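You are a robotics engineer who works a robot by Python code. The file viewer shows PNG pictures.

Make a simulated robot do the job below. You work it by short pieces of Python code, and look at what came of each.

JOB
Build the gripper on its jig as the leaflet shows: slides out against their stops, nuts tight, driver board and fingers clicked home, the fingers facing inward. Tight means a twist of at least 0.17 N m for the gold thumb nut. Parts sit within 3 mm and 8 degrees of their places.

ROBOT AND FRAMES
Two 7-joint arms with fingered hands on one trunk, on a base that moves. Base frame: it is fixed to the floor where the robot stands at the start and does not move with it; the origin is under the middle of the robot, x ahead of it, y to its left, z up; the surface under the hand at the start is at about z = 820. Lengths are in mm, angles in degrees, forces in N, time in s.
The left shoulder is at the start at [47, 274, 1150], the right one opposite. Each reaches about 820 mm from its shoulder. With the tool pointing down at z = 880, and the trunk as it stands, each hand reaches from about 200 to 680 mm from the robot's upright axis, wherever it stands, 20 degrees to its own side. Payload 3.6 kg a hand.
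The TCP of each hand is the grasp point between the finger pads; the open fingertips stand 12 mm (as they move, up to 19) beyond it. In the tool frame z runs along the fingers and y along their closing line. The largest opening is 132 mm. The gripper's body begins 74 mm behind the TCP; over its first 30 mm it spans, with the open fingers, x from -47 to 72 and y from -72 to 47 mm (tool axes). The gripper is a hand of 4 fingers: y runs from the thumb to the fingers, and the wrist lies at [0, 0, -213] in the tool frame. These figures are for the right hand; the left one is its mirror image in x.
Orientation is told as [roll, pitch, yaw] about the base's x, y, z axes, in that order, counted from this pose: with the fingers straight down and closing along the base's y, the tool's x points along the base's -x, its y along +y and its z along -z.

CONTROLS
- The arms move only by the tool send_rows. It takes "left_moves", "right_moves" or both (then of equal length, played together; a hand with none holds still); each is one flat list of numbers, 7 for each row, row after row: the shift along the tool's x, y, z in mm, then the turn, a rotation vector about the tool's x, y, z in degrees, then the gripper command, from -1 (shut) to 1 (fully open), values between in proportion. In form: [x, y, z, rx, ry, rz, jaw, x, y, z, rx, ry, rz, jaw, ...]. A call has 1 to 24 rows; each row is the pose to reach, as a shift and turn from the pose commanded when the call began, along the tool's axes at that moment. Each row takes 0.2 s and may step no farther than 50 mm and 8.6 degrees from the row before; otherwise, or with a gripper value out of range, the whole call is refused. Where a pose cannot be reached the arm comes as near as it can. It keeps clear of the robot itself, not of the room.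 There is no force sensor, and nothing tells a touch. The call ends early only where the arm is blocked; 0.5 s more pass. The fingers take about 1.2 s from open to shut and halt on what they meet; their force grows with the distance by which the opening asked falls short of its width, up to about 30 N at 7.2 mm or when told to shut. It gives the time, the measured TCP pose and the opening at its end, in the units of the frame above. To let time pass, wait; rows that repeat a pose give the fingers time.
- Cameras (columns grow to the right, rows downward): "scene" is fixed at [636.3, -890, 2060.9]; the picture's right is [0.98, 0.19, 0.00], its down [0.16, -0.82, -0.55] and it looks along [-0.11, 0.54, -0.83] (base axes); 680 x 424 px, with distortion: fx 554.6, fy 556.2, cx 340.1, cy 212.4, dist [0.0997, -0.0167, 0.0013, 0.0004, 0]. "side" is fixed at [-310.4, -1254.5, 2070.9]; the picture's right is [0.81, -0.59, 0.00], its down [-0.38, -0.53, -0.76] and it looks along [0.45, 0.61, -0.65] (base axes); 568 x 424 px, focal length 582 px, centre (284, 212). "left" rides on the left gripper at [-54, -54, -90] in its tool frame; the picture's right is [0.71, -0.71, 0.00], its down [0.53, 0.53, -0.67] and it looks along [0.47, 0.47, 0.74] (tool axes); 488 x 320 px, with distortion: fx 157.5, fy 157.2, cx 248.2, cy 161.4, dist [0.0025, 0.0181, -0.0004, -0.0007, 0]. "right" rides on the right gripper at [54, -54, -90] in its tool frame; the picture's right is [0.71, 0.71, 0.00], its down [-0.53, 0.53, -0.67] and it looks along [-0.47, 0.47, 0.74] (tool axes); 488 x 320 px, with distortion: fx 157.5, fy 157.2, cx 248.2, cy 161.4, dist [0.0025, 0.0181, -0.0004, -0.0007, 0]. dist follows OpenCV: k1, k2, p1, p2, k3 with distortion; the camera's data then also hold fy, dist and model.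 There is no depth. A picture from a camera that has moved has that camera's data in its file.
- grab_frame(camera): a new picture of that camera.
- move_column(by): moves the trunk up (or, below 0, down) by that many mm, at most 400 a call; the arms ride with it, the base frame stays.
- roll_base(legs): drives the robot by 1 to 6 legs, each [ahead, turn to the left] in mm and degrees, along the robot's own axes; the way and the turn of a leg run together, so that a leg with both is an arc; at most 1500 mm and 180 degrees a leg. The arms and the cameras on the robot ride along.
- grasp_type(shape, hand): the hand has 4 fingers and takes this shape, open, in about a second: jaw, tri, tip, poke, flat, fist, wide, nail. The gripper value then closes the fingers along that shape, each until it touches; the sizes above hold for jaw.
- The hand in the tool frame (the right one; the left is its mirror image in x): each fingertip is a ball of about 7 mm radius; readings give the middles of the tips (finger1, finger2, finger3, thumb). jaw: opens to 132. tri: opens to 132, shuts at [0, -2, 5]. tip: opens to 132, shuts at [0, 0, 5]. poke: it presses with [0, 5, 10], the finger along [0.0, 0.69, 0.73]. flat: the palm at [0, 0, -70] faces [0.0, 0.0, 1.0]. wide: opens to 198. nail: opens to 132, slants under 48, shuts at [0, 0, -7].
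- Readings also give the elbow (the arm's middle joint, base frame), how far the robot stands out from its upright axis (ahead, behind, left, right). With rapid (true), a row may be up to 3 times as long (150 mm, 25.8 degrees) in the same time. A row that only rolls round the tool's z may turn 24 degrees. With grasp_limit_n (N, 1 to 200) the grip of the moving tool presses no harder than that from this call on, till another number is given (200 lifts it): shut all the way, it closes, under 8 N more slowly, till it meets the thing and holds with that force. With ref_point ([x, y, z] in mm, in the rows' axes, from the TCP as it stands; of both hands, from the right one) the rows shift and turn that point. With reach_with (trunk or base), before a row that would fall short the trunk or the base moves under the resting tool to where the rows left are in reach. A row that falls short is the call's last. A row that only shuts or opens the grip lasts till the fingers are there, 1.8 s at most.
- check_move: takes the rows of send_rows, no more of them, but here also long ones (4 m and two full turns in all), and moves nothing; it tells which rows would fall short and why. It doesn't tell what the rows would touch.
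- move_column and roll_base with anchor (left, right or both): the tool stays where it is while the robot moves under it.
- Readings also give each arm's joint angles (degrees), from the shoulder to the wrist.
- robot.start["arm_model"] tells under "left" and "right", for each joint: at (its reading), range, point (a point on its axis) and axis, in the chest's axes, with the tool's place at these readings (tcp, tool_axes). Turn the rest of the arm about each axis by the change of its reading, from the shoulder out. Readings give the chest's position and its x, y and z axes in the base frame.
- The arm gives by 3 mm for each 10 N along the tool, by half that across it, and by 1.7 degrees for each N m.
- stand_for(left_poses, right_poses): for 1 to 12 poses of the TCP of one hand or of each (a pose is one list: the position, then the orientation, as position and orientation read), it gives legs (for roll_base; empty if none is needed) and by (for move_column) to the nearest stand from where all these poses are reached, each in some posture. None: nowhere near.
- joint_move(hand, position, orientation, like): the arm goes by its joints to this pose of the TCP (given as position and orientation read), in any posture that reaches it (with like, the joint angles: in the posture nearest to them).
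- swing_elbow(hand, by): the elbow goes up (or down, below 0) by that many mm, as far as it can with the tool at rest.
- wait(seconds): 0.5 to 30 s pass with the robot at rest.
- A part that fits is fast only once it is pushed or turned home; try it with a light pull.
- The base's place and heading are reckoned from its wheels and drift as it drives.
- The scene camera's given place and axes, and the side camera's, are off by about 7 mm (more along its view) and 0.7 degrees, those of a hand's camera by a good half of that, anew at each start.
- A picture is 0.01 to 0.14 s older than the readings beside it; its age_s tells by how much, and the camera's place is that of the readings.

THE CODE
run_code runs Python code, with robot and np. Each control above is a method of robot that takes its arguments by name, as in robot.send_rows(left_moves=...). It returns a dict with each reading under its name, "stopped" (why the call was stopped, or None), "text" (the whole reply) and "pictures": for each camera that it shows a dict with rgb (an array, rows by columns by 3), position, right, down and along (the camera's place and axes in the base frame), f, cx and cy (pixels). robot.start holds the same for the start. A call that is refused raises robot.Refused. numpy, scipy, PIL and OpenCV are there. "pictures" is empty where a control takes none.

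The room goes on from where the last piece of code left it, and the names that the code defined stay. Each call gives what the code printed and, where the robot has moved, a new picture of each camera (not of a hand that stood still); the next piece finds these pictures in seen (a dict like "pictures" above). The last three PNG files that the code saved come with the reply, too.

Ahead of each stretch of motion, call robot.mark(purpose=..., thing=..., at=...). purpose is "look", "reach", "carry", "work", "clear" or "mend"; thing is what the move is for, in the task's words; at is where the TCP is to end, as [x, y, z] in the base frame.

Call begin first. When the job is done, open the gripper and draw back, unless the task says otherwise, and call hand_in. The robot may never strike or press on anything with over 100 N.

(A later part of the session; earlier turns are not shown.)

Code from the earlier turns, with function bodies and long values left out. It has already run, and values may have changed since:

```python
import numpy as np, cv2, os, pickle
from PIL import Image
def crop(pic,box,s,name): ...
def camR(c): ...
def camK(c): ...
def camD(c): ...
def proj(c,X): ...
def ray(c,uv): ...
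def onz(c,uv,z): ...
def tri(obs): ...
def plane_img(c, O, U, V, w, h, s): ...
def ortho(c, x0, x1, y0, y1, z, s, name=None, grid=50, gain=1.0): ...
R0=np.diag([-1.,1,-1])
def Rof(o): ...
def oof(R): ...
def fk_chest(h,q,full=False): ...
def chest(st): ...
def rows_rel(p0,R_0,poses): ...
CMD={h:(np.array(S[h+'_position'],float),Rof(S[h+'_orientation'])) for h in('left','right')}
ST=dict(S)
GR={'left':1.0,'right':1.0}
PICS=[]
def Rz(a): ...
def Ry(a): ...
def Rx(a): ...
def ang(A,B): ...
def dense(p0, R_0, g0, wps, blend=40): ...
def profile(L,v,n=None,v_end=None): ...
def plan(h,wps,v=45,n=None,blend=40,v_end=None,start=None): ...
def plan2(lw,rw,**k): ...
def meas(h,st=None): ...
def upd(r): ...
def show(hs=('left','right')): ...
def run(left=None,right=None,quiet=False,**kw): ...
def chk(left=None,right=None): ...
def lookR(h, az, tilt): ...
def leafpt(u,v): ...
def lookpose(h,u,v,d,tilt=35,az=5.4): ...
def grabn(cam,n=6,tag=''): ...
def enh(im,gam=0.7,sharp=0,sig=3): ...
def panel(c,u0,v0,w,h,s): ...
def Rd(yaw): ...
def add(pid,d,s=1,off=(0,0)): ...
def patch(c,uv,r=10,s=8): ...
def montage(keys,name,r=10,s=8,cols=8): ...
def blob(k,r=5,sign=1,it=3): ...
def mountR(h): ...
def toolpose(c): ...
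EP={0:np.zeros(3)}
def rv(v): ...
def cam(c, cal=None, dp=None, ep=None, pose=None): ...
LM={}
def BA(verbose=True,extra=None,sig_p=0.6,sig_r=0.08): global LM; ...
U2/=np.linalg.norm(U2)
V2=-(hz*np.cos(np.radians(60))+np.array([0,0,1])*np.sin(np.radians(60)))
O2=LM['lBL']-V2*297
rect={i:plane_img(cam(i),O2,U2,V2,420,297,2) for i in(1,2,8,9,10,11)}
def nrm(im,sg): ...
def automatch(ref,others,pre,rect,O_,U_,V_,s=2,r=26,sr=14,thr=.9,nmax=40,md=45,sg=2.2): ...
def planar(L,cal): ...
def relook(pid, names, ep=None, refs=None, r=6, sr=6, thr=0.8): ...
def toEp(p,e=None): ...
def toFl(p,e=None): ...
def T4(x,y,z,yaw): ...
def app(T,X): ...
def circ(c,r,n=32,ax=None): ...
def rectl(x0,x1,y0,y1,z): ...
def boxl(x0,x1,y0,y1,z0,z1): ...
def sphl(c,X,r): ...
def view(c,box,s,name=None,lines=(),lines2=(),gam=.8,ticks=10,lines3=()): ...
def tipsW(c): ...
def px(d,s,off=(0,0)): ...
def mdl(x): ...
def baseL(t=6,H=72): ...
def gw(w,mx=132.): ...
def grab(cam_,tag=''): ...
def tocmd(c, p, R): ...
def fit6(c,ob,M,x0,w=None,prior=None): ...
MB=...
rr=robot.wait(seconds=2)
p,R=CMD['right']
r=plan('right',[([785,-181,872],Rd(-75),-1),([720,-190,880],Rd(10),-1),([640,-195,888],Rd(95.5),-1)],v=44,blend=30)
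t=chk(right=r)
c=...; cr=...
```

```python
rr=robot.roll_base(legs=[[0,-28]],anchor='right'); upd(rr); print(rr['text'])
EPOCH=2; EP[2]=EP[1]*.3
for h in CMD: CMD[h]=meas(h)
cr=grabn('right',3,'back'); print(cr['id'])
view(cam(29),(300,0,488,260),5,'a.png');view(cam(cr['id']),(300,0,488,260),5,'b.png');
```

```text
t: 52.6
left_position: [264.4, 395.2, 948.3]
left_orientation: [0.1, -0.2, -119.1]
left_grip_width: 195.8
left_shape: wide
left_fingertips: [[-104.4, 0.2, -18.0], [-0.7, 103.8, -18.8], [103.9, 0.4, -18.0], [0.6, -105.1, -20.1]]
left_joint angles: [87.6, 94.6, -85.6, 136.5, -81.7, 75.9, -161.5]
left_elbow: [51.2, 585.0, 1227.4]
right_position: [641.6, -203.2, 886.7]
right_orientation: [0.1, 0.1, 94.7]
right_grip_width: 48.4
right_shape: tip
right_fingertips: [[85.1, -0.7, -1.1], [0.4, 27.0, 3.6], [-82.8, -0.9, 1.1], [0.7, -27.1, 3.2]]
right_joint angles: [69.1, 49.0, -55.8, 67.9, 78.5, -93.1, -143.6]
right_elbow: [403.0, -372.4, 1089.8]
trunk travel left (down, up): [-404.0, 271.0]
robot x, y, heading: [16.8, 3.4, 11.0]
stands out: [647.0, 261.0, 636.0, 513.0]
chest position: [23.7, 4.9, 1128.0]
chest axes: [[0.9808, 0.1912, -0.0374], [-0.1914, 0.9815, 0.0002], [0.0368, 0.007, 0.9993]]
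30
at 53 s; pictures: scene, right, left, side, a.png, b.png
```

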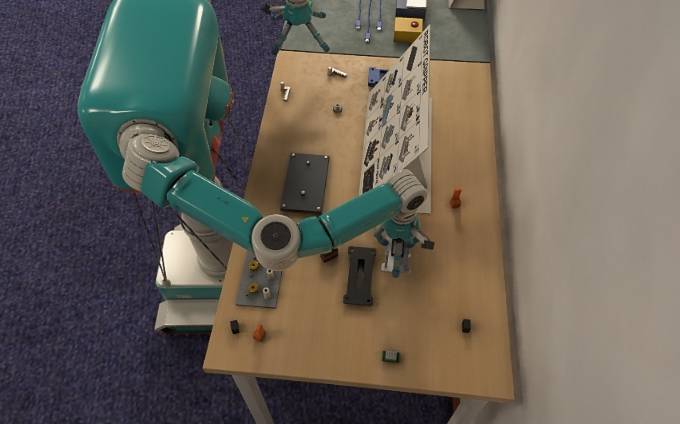

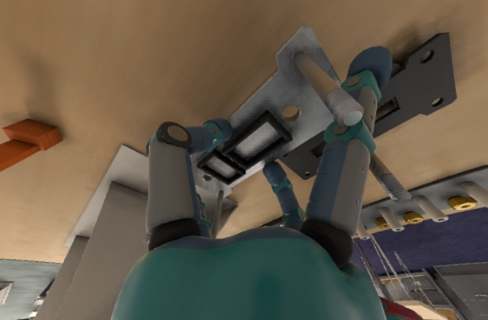

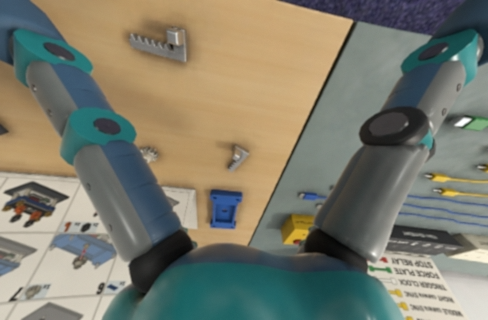

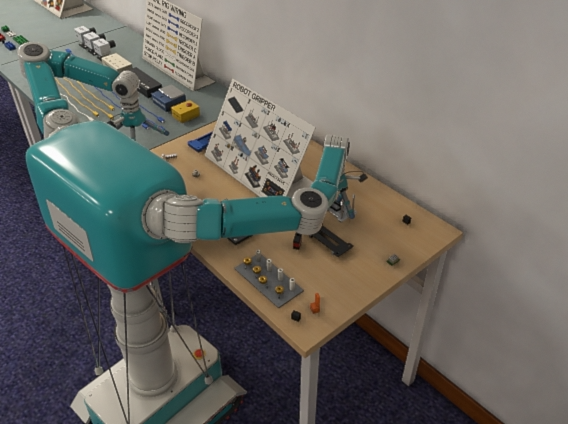

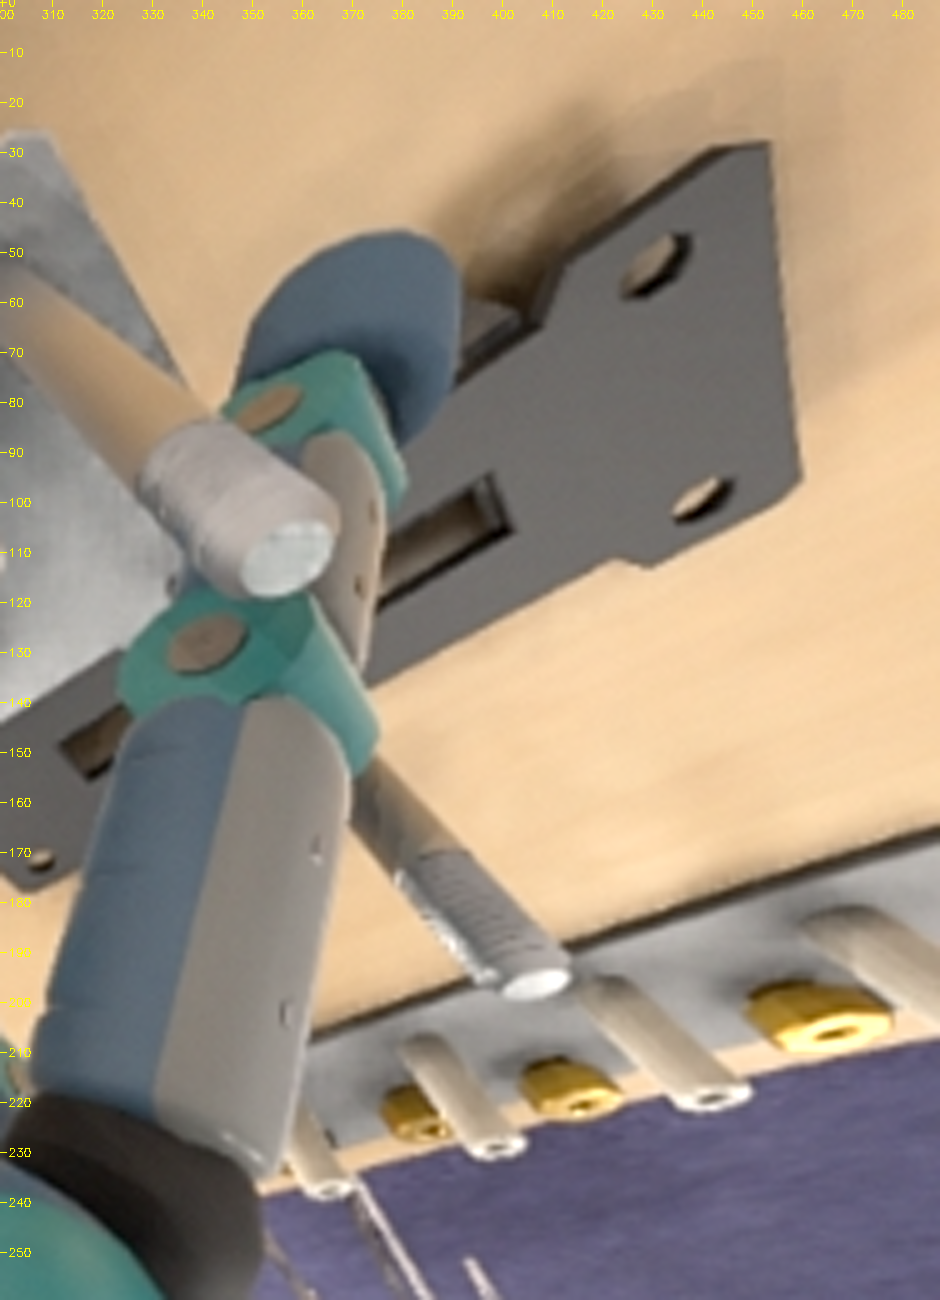

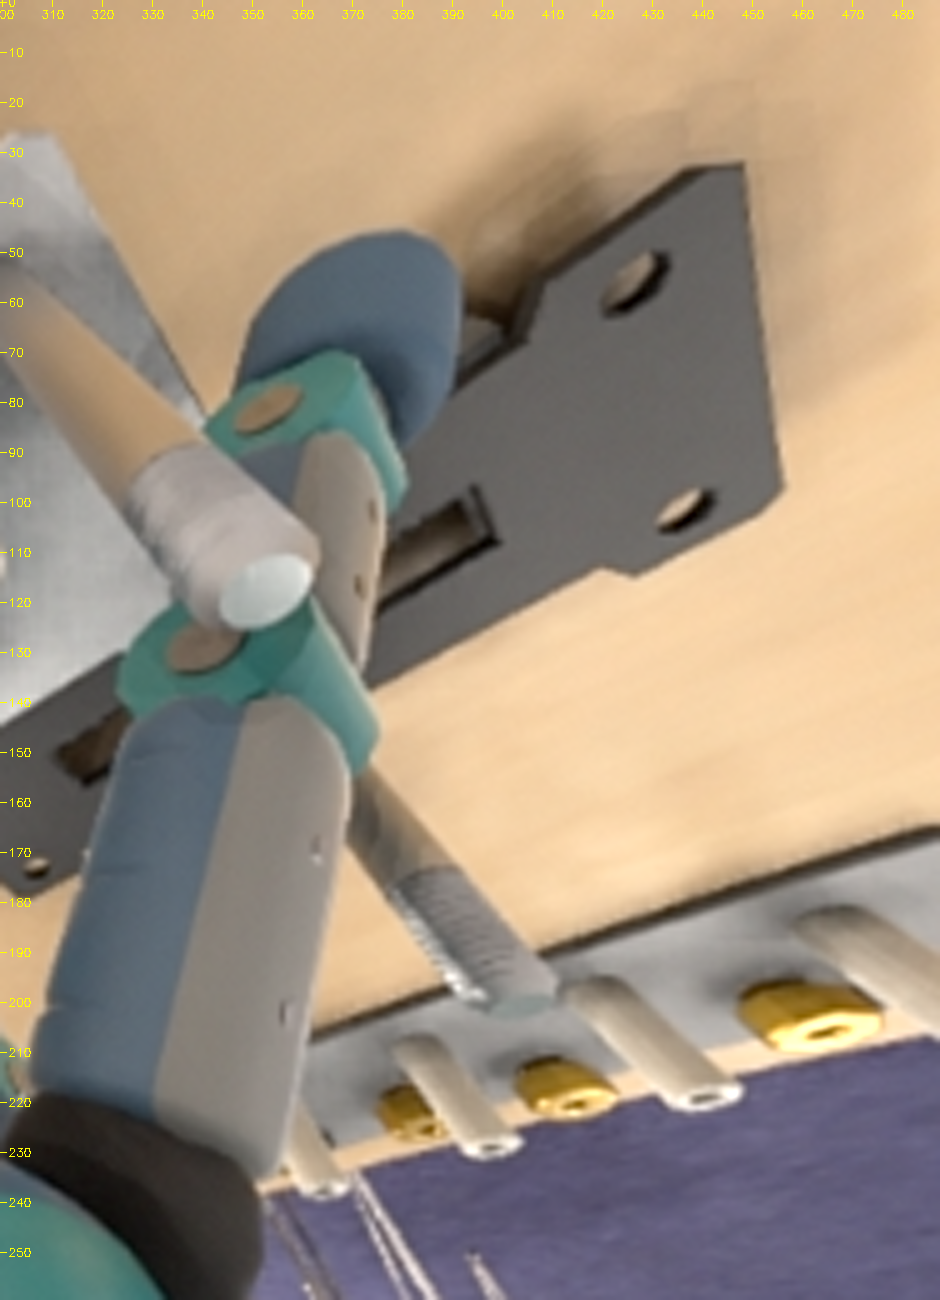

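```python
add(29,dict(cov3=(656,265),cov4=(703,500),cov1=(41,861),s1=(328,1189),s2=(498,1146),s3=(711,1098),n3=(578,1104),n4=(834,1032)),5,(300,0))
add(30,dict(cov3=(635,283),cov4=(686,510),cov1=(36,868),s1=(323,1188),s2=(492,1146),s3=(705,1098),n3=(573,1103),n4=(827,1032)),5,(300,0))
cl=grabn('left',3,'leftparts1'); print(cl['id'])
print(relook(29,['stand'],refs=[14,15],sr=8),relook(30,['stand'],refs=[14,15],sr=8))
D=BA(False,extra=planar); print(EP)
Ls=[n for n in LM if n[0]=='L']
rect[31]=plane_img(cam(31,ep=EP[2]),O2,U2,V2,420,297,2); rect[11]=plane_img(cam(11),O2,U2,V2,420,297,2); rect[9]=plane_img(cam(9),O2,U2,V2,420,297,2); rect[8]=plane_img(cam(8),O2,U2,V2,420,297,2)
_cam=cam
def automatch2(ref,others,pre,**k):
    global cam
    cam=lambda i,**kk:_cam(i,ep=EP[PICS[i].get('ep',0)])
    try: return automatch(ref,others,pre,rect,O2,U2,V2,**k)
    finally: cam=_cam
print(automatch2(31,[8,9,11],'La31_'))
D=BA(extra=planar)
for n,v in LM.items():
    if n[0]!='L': print(n,np.round(v,1),end='; ')
```

```text
31
[('stand', 0.94, [2.8, 1.5])] [('stand', 0.93, [3.2, 0.5])]
{0: array([0., 0., 0.]), 1: array([ 1.13960741, -0.75103327, -0.59316646]), 2: array([ 0.69028047, -0.12492711, -0.10221864])}
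11
left [-0.71 -1.2  -0.11  0.28  0.33 -0.02] +- [0.64 0.64 0.91 0.07 0.08 0.08]
right [ 2.67 -2.99 -6.38 -0.13 -0.17  0.08] +- [0.44 0.45 0.93 0.06 0.07 0.07]
scene [-0.33  0.68 -9.36 -0.62 -0.06 -0.07] +- [4.23 3.18 3.82 0.16 0.18 0.1 ]
side [ 0.69 -3.31 -1.84  0.01  0.16 -0.  ] +- [4.3  3.35 4.63 0.13 0.15 0.1 ]
1 right [ 0.16  0.2  -0.01  0.03 -0.01  0.05]
2 left [-0.29  0.07  0.22  0.01  0.02 -0.  ]
8 right [-0.19 -0.03 -0.36  0.04 -0.03 -0.01]
9 left [-0.09 -0.78 -0.13  0.02  0.01  0.01]
10 right [ 0.7   0.18 -0.56  0.01  0.05 -0.05]
11 left [-0.1   0.2   0.06 -0.05  0.01 -0.  ]
14 right [-0.19  0.18  0.31 -0.02  0.03  0.01]
15 right [-0.19 -0.08  0.23  0.01 -0.01  0.01]
29 right [ 0.19  0.08  0.29 -0.01  0.01 -0.01]
30 right [ 0.15 -0.4   0.29  0.04 -0.02  0.01]
31 left [-0.15  0.4  -0.27  0.05  0.01  0.01]
ep {0: array([0., 0., 0.]), 1: array([ 0.88, -0.53, -0.58]), 2: array([ 0.27,  0.77, -0.09])}
rms 0.13868646510185648 []
cov1 [ 533.8 -215.8  836.2]; cov2 [ 584.2 -211.2  834.3]; cov3 [ 595.6 -343.1  836.1]; cov4 [ 546.  -347.5  836.5]; jA [316.3  55.7 834. ]; jB [407.4  64.3 834. ]; jC [ 423.7 -107.2  834. ]; jD [ 332.5 -115.2  834. ]; jE [364.4  32.4 841.6]; jF [374.  -69.3 841.6]; lBL [483.6 338.7 825.3]; lBR [522.8 -78.9 824.8]; lf1 [537.3 -51.3 853.5]; lf2 [531.4  11.5 853.6]; lf3 [549.2 -50.2 874.3]; lf4 [543.3  12.5 874.3]; n1 [ 310.1 -216.5  841.5]; n2 [ 312.6 -262.2  841.1]; n3 [ 304.  -304.9  840.5]; n4 [ 320.5 -363.5  841.2]; pin [403.4 258.2 839.8]; s1 [ 343.2 -224.2  863.1]; s2 [ 347.9 -274.5  863.1]; s3 [ 352.5 -324.1  863.1]; s4 [ 357.3 -374.4  863.1]; sh [ 487.  -229.3  872. ]; stand [713.8 -61.4 822.6]; tip2 [ 810.1 -116.2  891.9]; tip1 [ 759.9 -123.7  891. ];
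at 53 s; pictures: none, as the robot has not moved
```

```python
Jf=np.mean([LM[n] for n in('jA','jB','jC','jD')],0); d=(LM['jA']+LM['jB']-LM['jC']-LM['jD']); Jyaw=np.degrees(np.arctan2(d[1],d[0])); print(Jf,Jyaw)
TJ=T4(Jf[0],Jf[1],832,Jyaw)
for n in('jA','jB','jC','jD','jE','jF'): print(n,np.round(TJ[1].T@(LM[n]-TJ[0]),2))
J=toEp(Jf)
r=plan('right',[([560,-205,915],Rd(95.3),-1),([410,-185,915],Rd(95.3),-1),([J[0]+.5,J[1]+1,878],Rd(95.6),-1)],v=30,blend=70)
print(len(r)); t=chk(right=r)
if 'every row' in t:
    robot.mark(purpose='carry',thing='base plate',at=[370,-26,848])
    run(right=r); print(ST['right_fingertips'])
    cr=grabn('right',4,'base12'); c=cam(cr['id'],ep=EP[2]); print(c['id'],c['tool'][0],oof(c['tool'][1]))
    view(c,(130,0,430,260),5,'a.png',[LM[n][None] for n in('jA','jB','jC','jD','jE','jF')]+[app(TJ,rectl(-95,95,-55,55,0))]);
```

```text
[369.96706841 -25.60674244 834.00301374] 95.40597749063964
jA [85.97 45.79  2.02]
jB [ 86.01 -45.79   1.99]
jC [-86.32 -45.79   1.99]
jD [-85.66  45.79   2.01]
jE [58.23  0.09  9.63]
jF [-43.86   0.15   9.61]
15
every row is in reach
right t 56.1 pos [368.  -26.7 876.9] ori [0.1, 0.2, 95.6] w 17.6 | meas-cmd [-2.2 -1.9 -1.1] [-0.2  0.1 -0. ] q [68.3, 36.3, -64.6, 120.2, 76.6, -98.4, -81.0]
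[[96.1, 0.2, -8.8], [-0.3, 9.0, 4.8], [-95.2, 0.3, -9.4], [-0.1, -33.0, 8.5]]
32 [367.97679721 -26.57960064 877.17504936] [-2.60506231e-02  2.39951077e-01  9.54676304e+01]
at 56 s; pictures: scene, right, side, a.png
```

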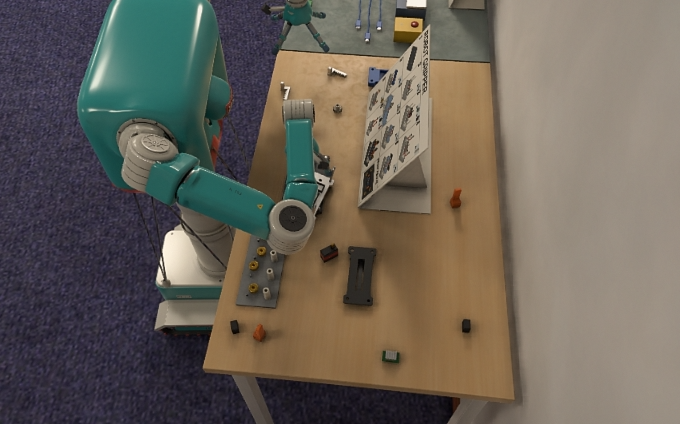

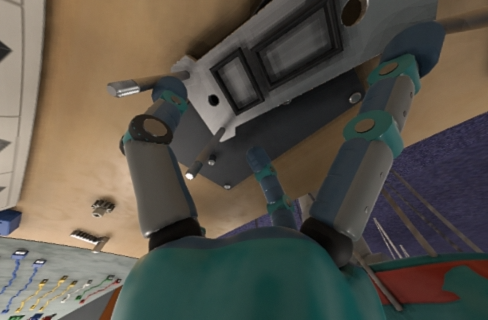

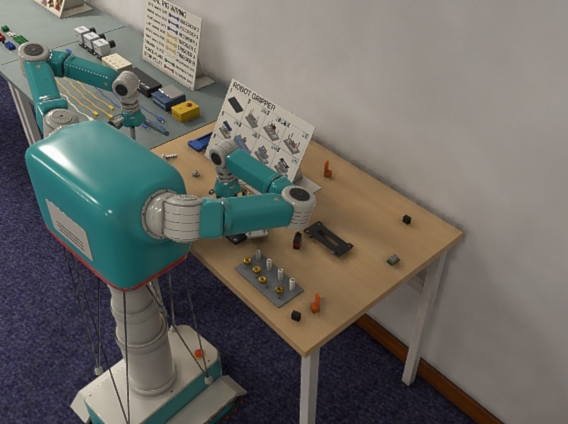

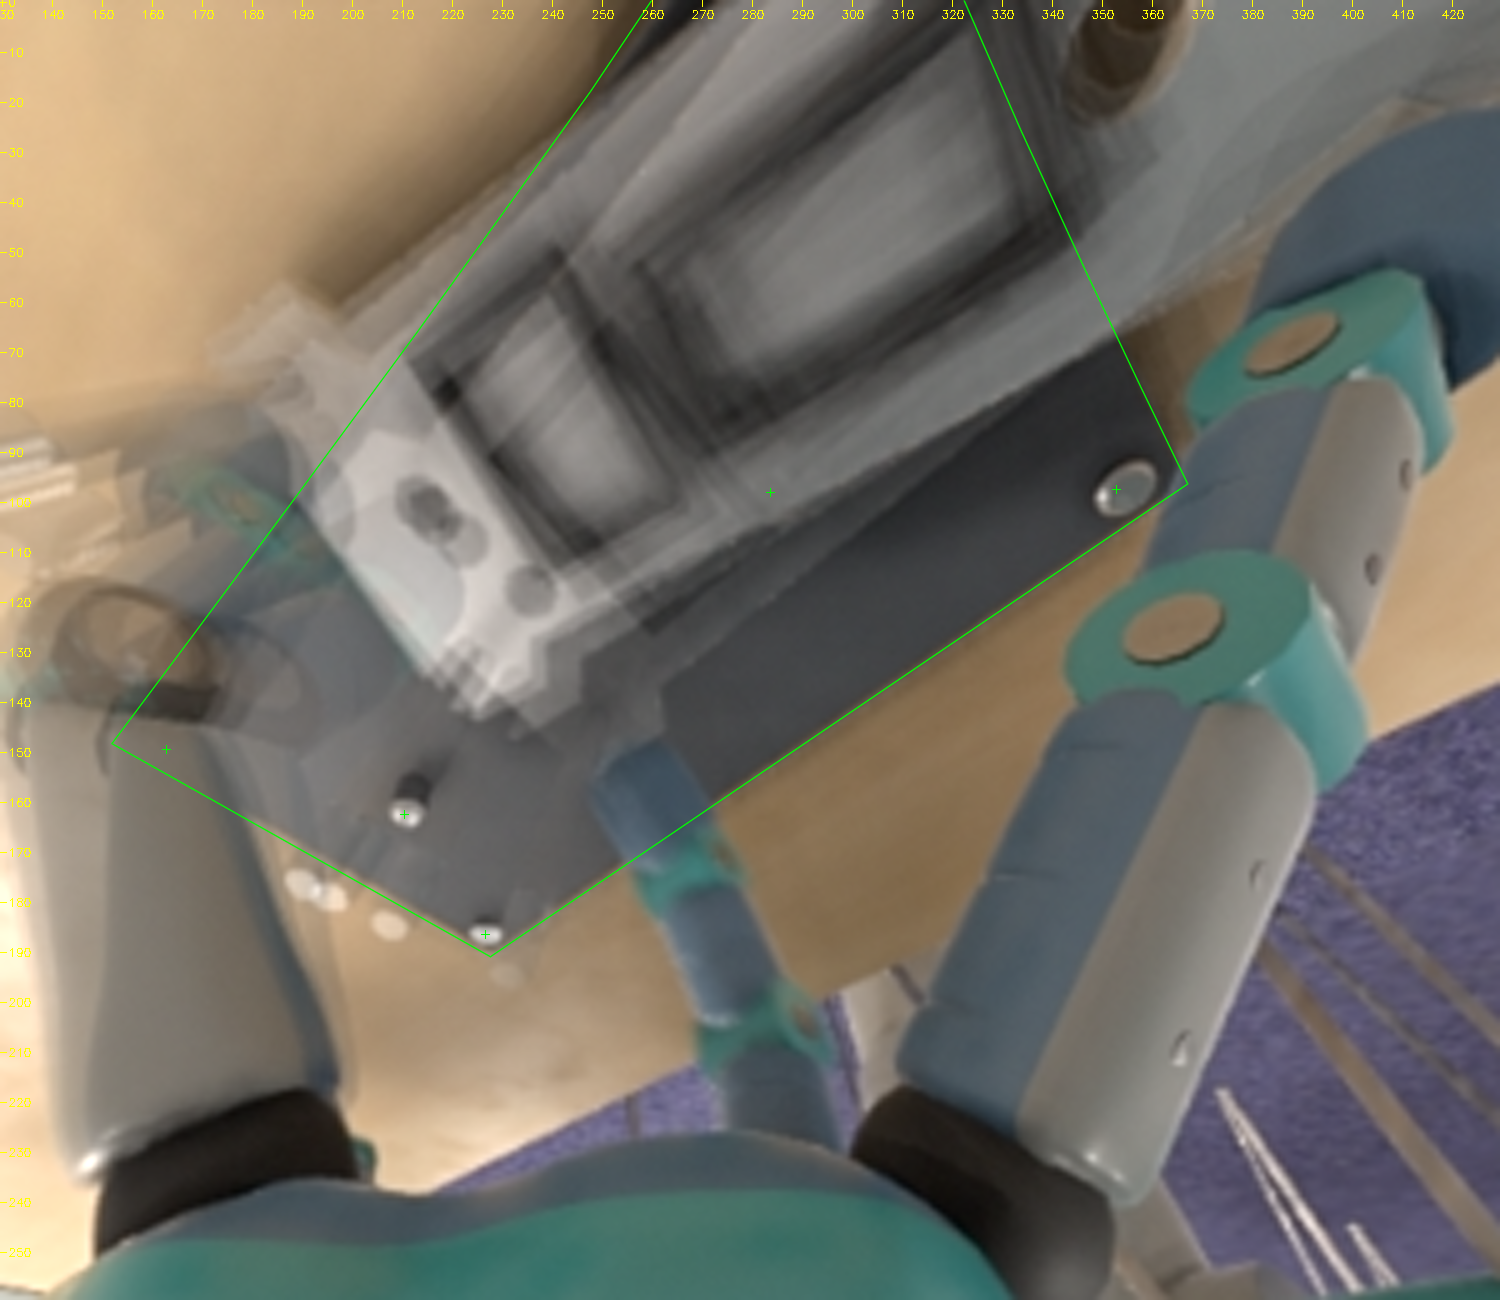

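```python
rr=robot.wait(seconds=0.5); upd(rr); show(['right']); print(ST['right_fingertips'])
cr=grabn('right',3,'drop'); c=cam(cr['id'],ep=EP[2]); print(c['id'],c['tool'][0],oof(c['tool'][1]))
view(c,(0,0,488,260),3,'a.png',[LM[n][None] for n in('jA','jB','jC','jD','jE','jF')]+[app(TJ,rectl(-95,95,-55,55,0))],[sphl(c,X,7) for X in tipsW(c)],ticks=20);
cs=grabn('scene',4); cd=grabn('side',4); cl=grabn('left',3)
a=view(cam(cs['id']),(270,135,370,235),7,None,ticks=0); b=view(cam(cd['id']),(190,160,290,260),7,None,ticks=0); Image.fromarray(np.hstack([a,b])).save('b.png')
view(cam(cl['id']),(0,60,120,220),6,'c.png');
```

```text
right t 59.0 pos [368.2 -26.8 877. ] ori [0.1, 0.1, 95.6] w 23.9 | meas-cmd [-2. -2. -1.] [-0.1  0.1 -0. ] q [68.2, 36.3, -64.6, 120.2, 76.6, -98.4, -81.0]
[[95.8, 0.1, -9.5], [0.5, 3.0, 4.7], [-95.2, 0.3, -9.4], [-0.5, -34.3, 4.9]]
33 [368.22310862 -26.67791045 877.25517682] [-3.03172036e-02  1.71344597e-01  9.54715310e+01]
at 60 s; pictures: scene, right, side, a.png, b.png, c.png
```

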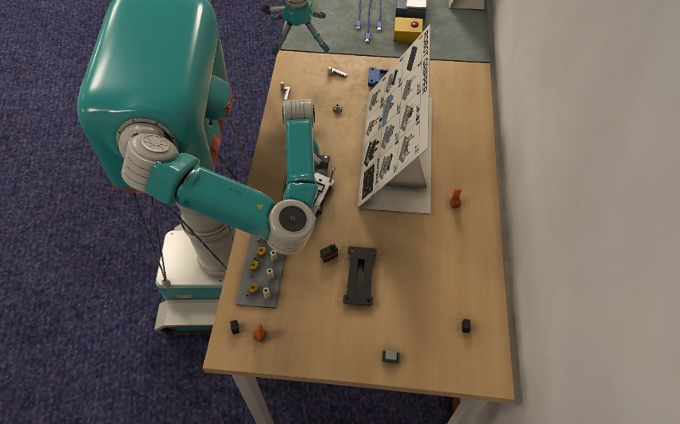

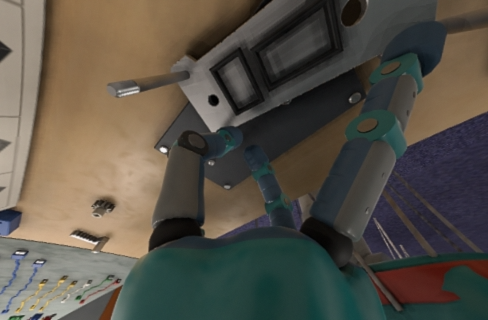

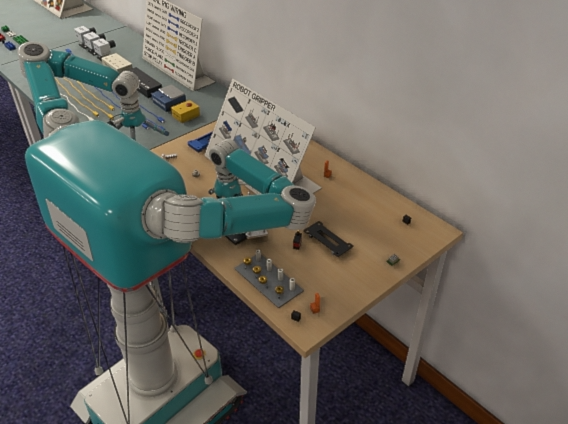

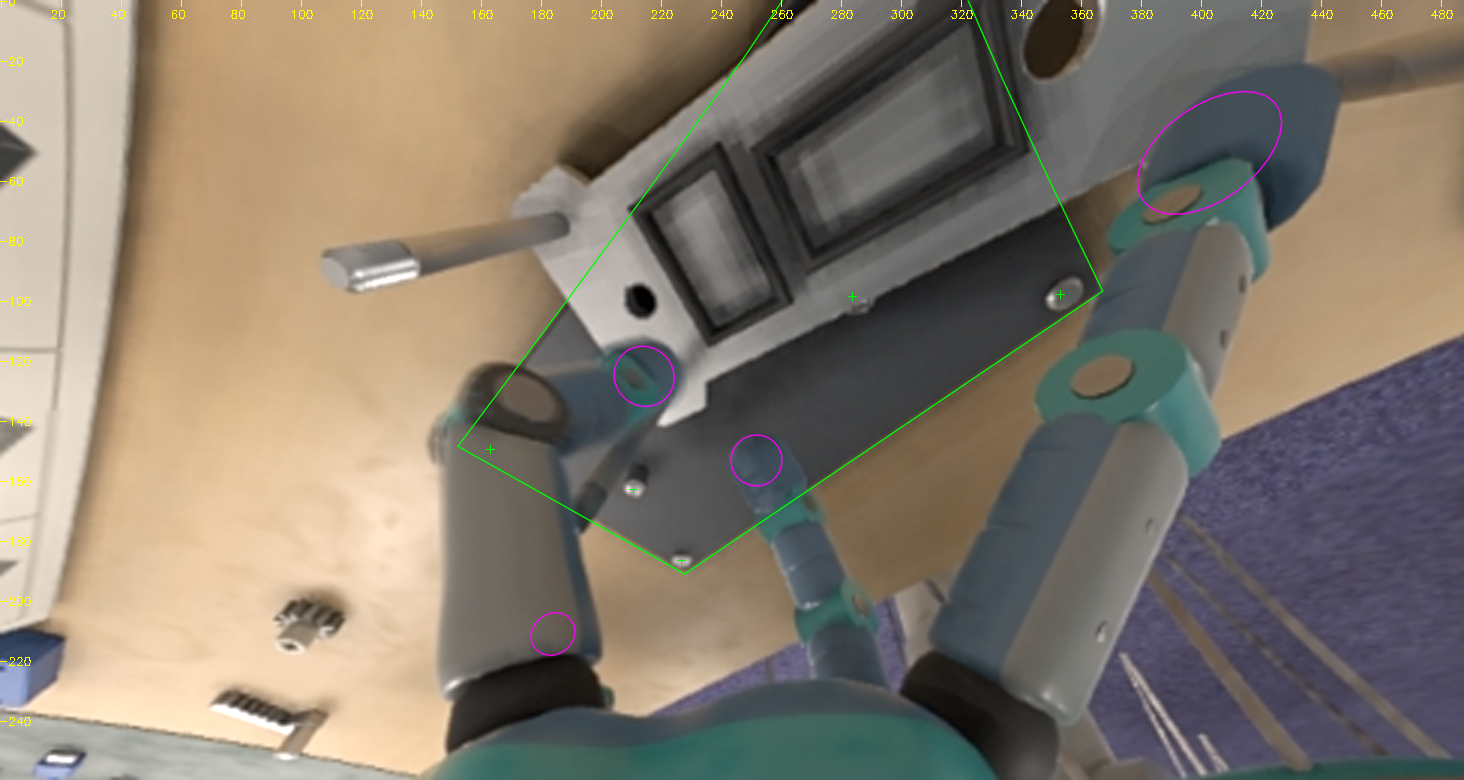

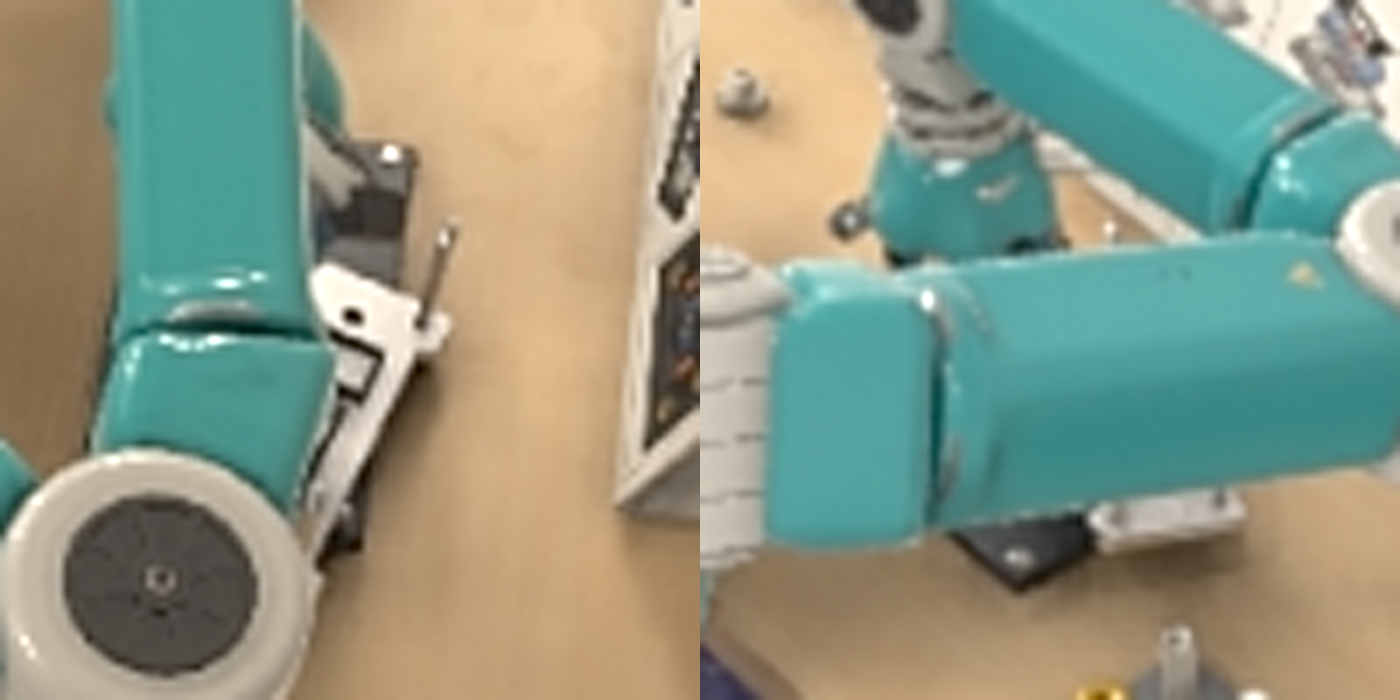

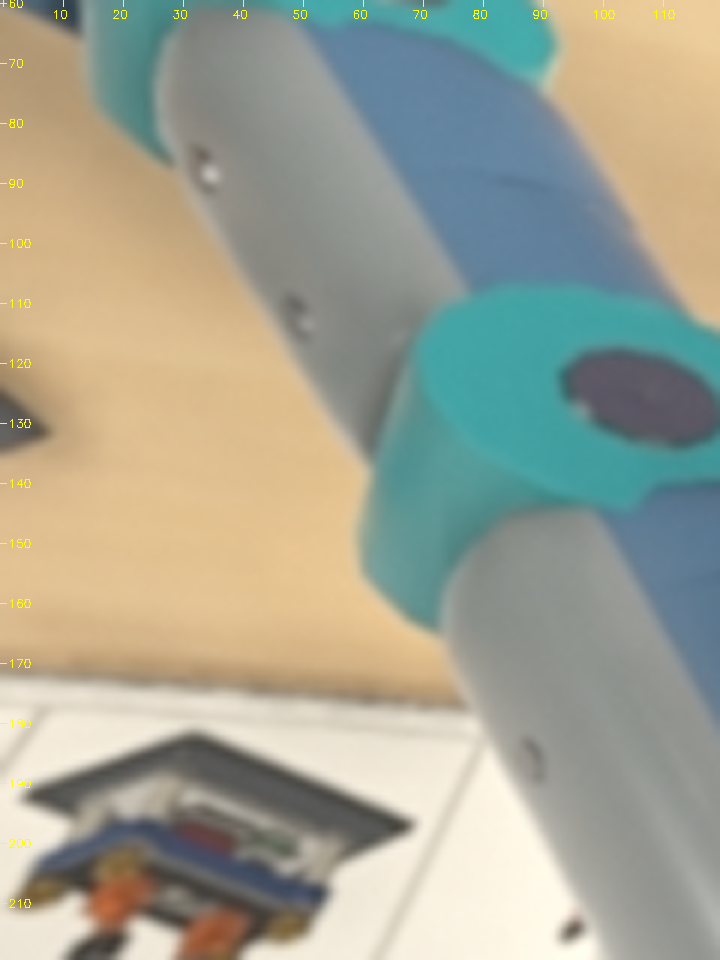

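```python
cr=grabn('right',3,'drop2'); c=cam(cr['id'],ep=EP[2]); print(np.abs(cr['f32']-PICS[33]['f32']).mean())
ob=px(dict(t3=(336,268),b3=(559,224),hE=(640,301),hF=(1061,27),p3=(712,346),p4=(630,209),p2=(1030,148)),3)
x,r_=fit6(c,ob,MB,[400,-80,832,0,0,80]); print(np.round(x,1),np.round(r_,1))
def T6(x): return (np.array(x[:3],float),rv([x[3],x[4],0])@Rz(x[5]))
TP=T6(x)
view(c,(0,0,488,260),3,'a.png',[app(TP,l) for l in baseL(6,72)],[sphl(c,X,7) for X in tipsW(c)],ticks=20);
view(cam(cs['id']),(270,135,370,235),9,'b.png',[app(TP,l) for l in baseL(6,72)])
print('studs',np.round(app(TP,[MB[k] for k in('t1','t2','t3','t4')])),'tips',np.round(tipsW(c)))
print('corners',np.round(app(TP,[[a,b,-2] for a in(-76,76) for b in(-35,35)]),1))
```

```text
5.2181
[400.  -81.5 841.1  -1.1  11.6  80.5] [ 0.6 -0.2  0.2  0.3  0.3  0.   0.9  0.6 -0.9  1.1 -1.3 -0.6 -0.4 -0.9]
studs [[ 428. -149.  910.]
 [ 380. -141.  920.]
 [ 449.  -19.  903.]
 [ 401.  -11.  913.]] tips [[ 377. -122.  887.]
 [ 365.  -27.  873.]
 [ 359.   68.  886.]
 [ 402.  -23.  872.]]
corners [[ 4.213e+02 -1.623e+02  8.363e+02]
 [ 3.536e+02 -1.505e+02  8.500e+02]
 [ 4.456e+02 -1.250e+01  8.283e+02]
 [ 3.780e+02 -7.000e-01  8.420e+02]]
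at 60 s; pictures: a.png, b.png
```

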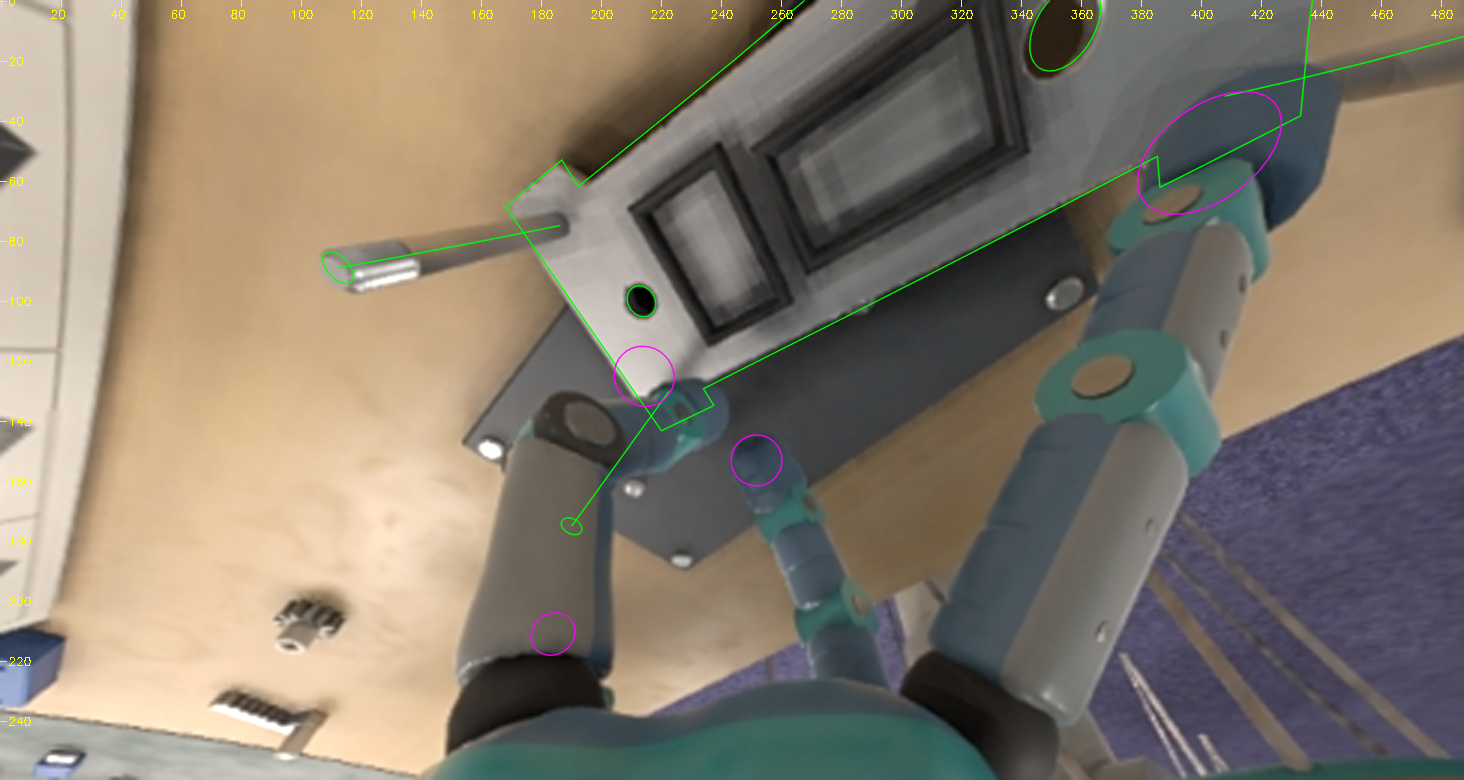

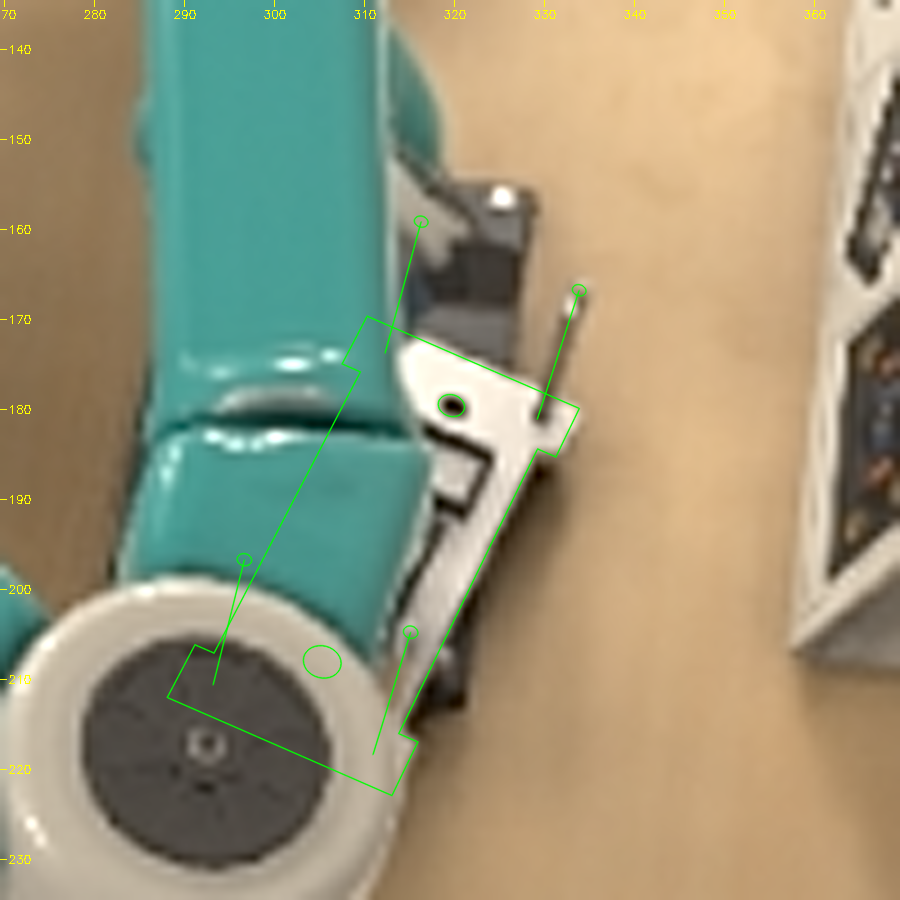

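```python
robot.mark(purpose='mend',thing='base plate',at=[400,-82,850])
p,R=CMD['right']
Rg=TP[1]@Rz(-45)@R0   # camera looks along the plate's +u
nrmP=TP[1][:,2]
pa=toEp(TP[0])+nrmP*108
r=plan('right',[(p+[0,-3,6],R,-1),(p+[0,-3,66],R,-1),(pa,Rg,1)],v=35,blend=8)
t=chk(right=r)
if 'every row' in t:
    run(right=r); rr=robot.grasp_type(shape='jaw',hand='right'); upd(rr); GR['right']=1.
    cr=grabn('right',4,'drop3'); c=cam(cr['id'],ep=EP[2]); print(c['id'],c['tool'][0],oof(c['tool'][1]))
    view(c,(120,0,380,240),5,'a.png',[app(TP,l) for l in baseL(6,72)],[LM[n][None] for n in('jA','jB','jC','jD','jE','jF')]);
```

```text
every row is in reach
right t 63.4 pos [420.7 -80.4 946.2] ori [6.1, 10.2, 35.9] w 124.8 | meas-cmd [-1.  -0.9 -0.7] [ 0.1  0.2 -0.1] q [76.7, 49.8, -62.5, 109.5, 100.2, -97.3, -38.7]
38 [420.98088059 -80.16583524 945.95875987] [ 5.98067549  9.99428182 35.90298556]
at 64 s; pictures: scene, right, side, a.png
```

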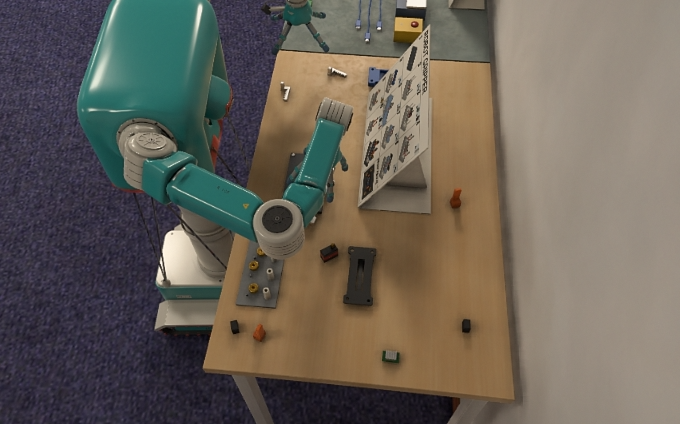

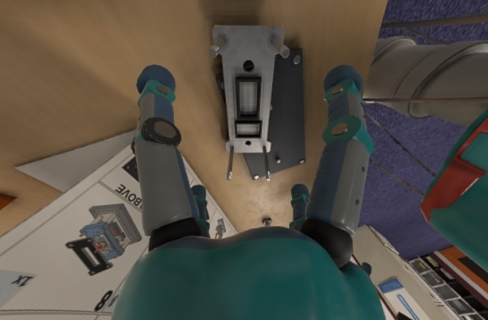

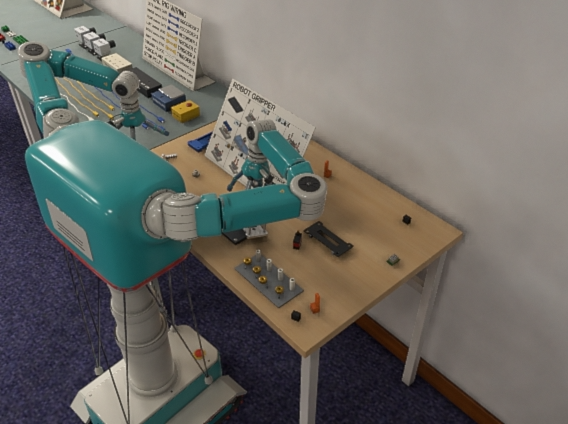

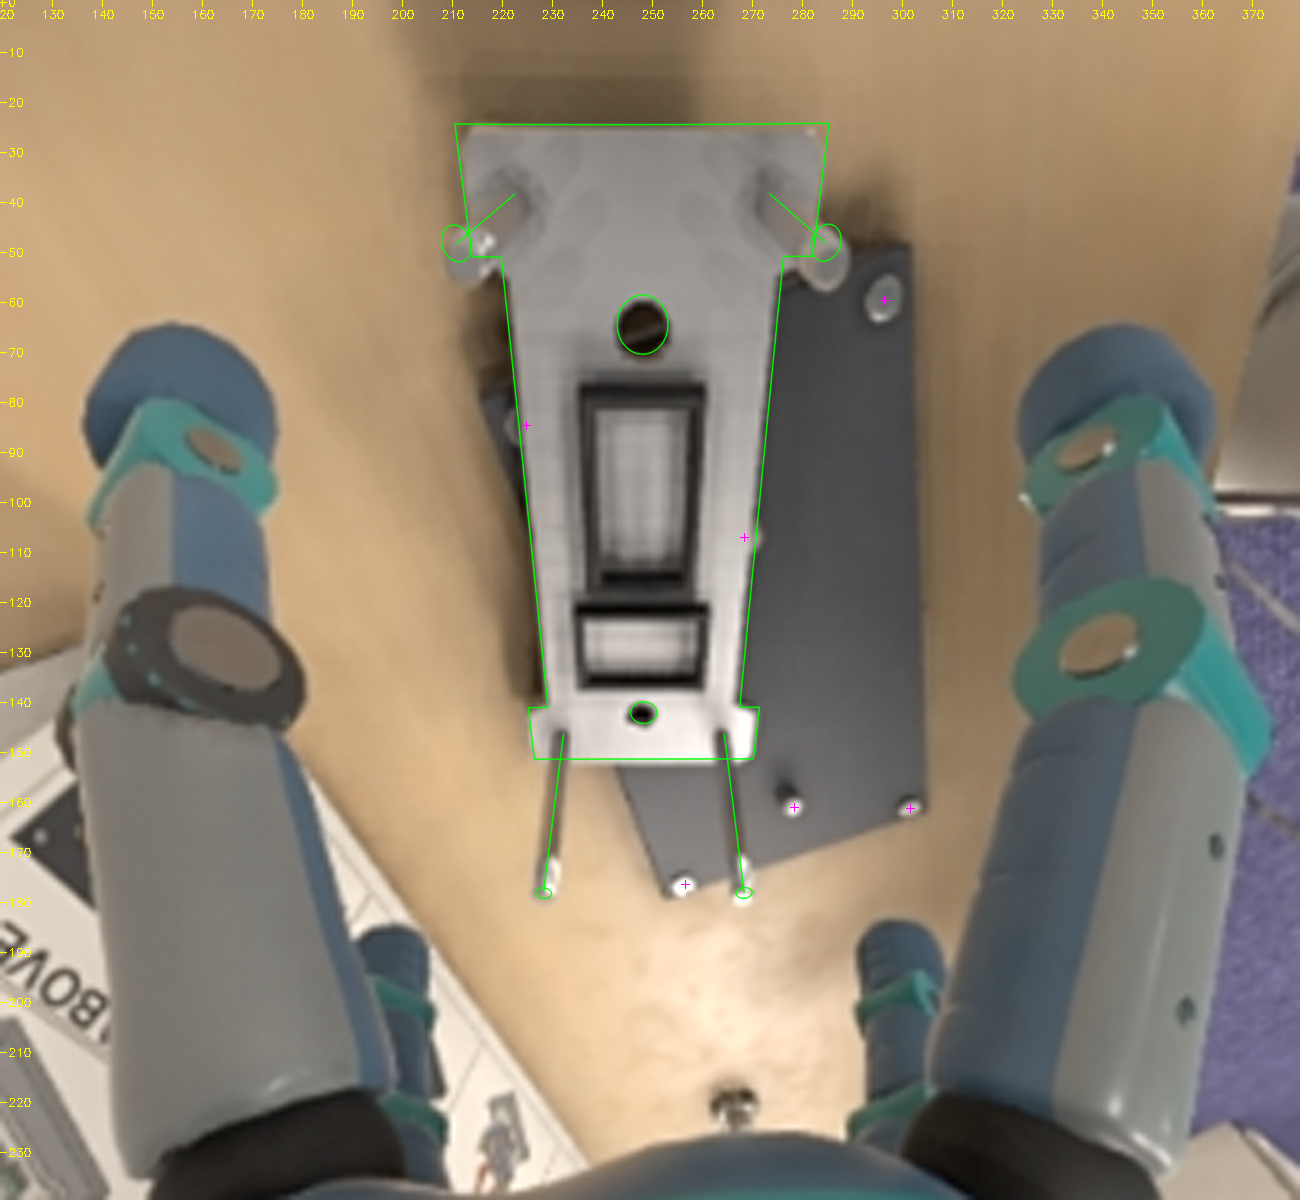

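```python
add(38,dict(jD=(884,299),jA=(909,808),jB=(684,886),jE=(793,807)),5,(120,0))
ob=px(dict(t1=(466,267),t2=(823,270),t3=(548,891),t4=(742,897),hF=(642,328),hE=(642,714),b3=(561,737),b4=(721,738)),5,(120,0))
x,r_=fit6(c,ob,MB,[400,-80,841,0,11,80]); print(np.round(x,1),np.round(r_,1)); TP=T6(x)
print('corners',np.round(app(TP,[[a,b,-2] for a in(-76,76) for b in(-35,35)]),1).tolist())
print('balls',np.round(app(TP,[[a,b,2] for a in(-34,34) for b in(-34,34)]),1).tolist())
Rg=TP[1]@Rz(-45)@R0; nrmP=TP[1][:,2]
p,R=tocmd(c,TP[0]+nrmP*(2+5+22),Rg)
run(right=plan('right',[(p+nrmP*40,R,gw(112)),(p,R,gw(108))],v=25))
print(ST['right_fingertips'])
cr=grabn('right',4,'drop4'); c=cam(cr['id'],ep=EP[2]); print(c['id'],c['tool'][0],oof(c['tool'][1]))
view(c,(120,0,380,240),5,'a.png',[app(TP,l) for l in baseL(6,72)],[LM[n][None] for n in('jA','jB','jC','jD','jE','jF')]);
```

```text
[400.3 -79.6 839.8  -1.9  11.4  80.3] [-0.4  0.1  0.6 -0.4 -0.7  0.6 -0.  -0.7  0.1  1.3  0.  -0.   0.3 -0.5
  0.1 -0.7]
corners [[421.4, -160.6, 836.2], [353.7, -148.5, 849.5], [446.0, -10.9, 826.2], [378.3, 1.1, 839.5]]
balls [[428.0, -118.9, 837.6], [362.3, -107.2, 850.5], [439.0, -52.0, 833.1], [373.3, -40.3, 846.0]]
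right t 65.8 pos [407.  -78.9 867.9] ori [5.3, 10.4, 35.9] w 104.1 | meas-cmd [ 0.3 -0.9 -1.2] [0.3 0.1 0. ] q [69.7, 46.6, -67.9, 110.5, 90.7, -91.9, -37.9]
[[52.2, -0.3, 6.4], [-0.7, 54.2, 5.9], [-53.8, 0.1, 5.5], [0.4, -58.1, 5.8]]
39 [407.59721942 -78.44992948 868.29046022] [ 5.29314521 10.44066661 35.8048538 ]
at 66 s; pictures: scene, right, side, a.png
```

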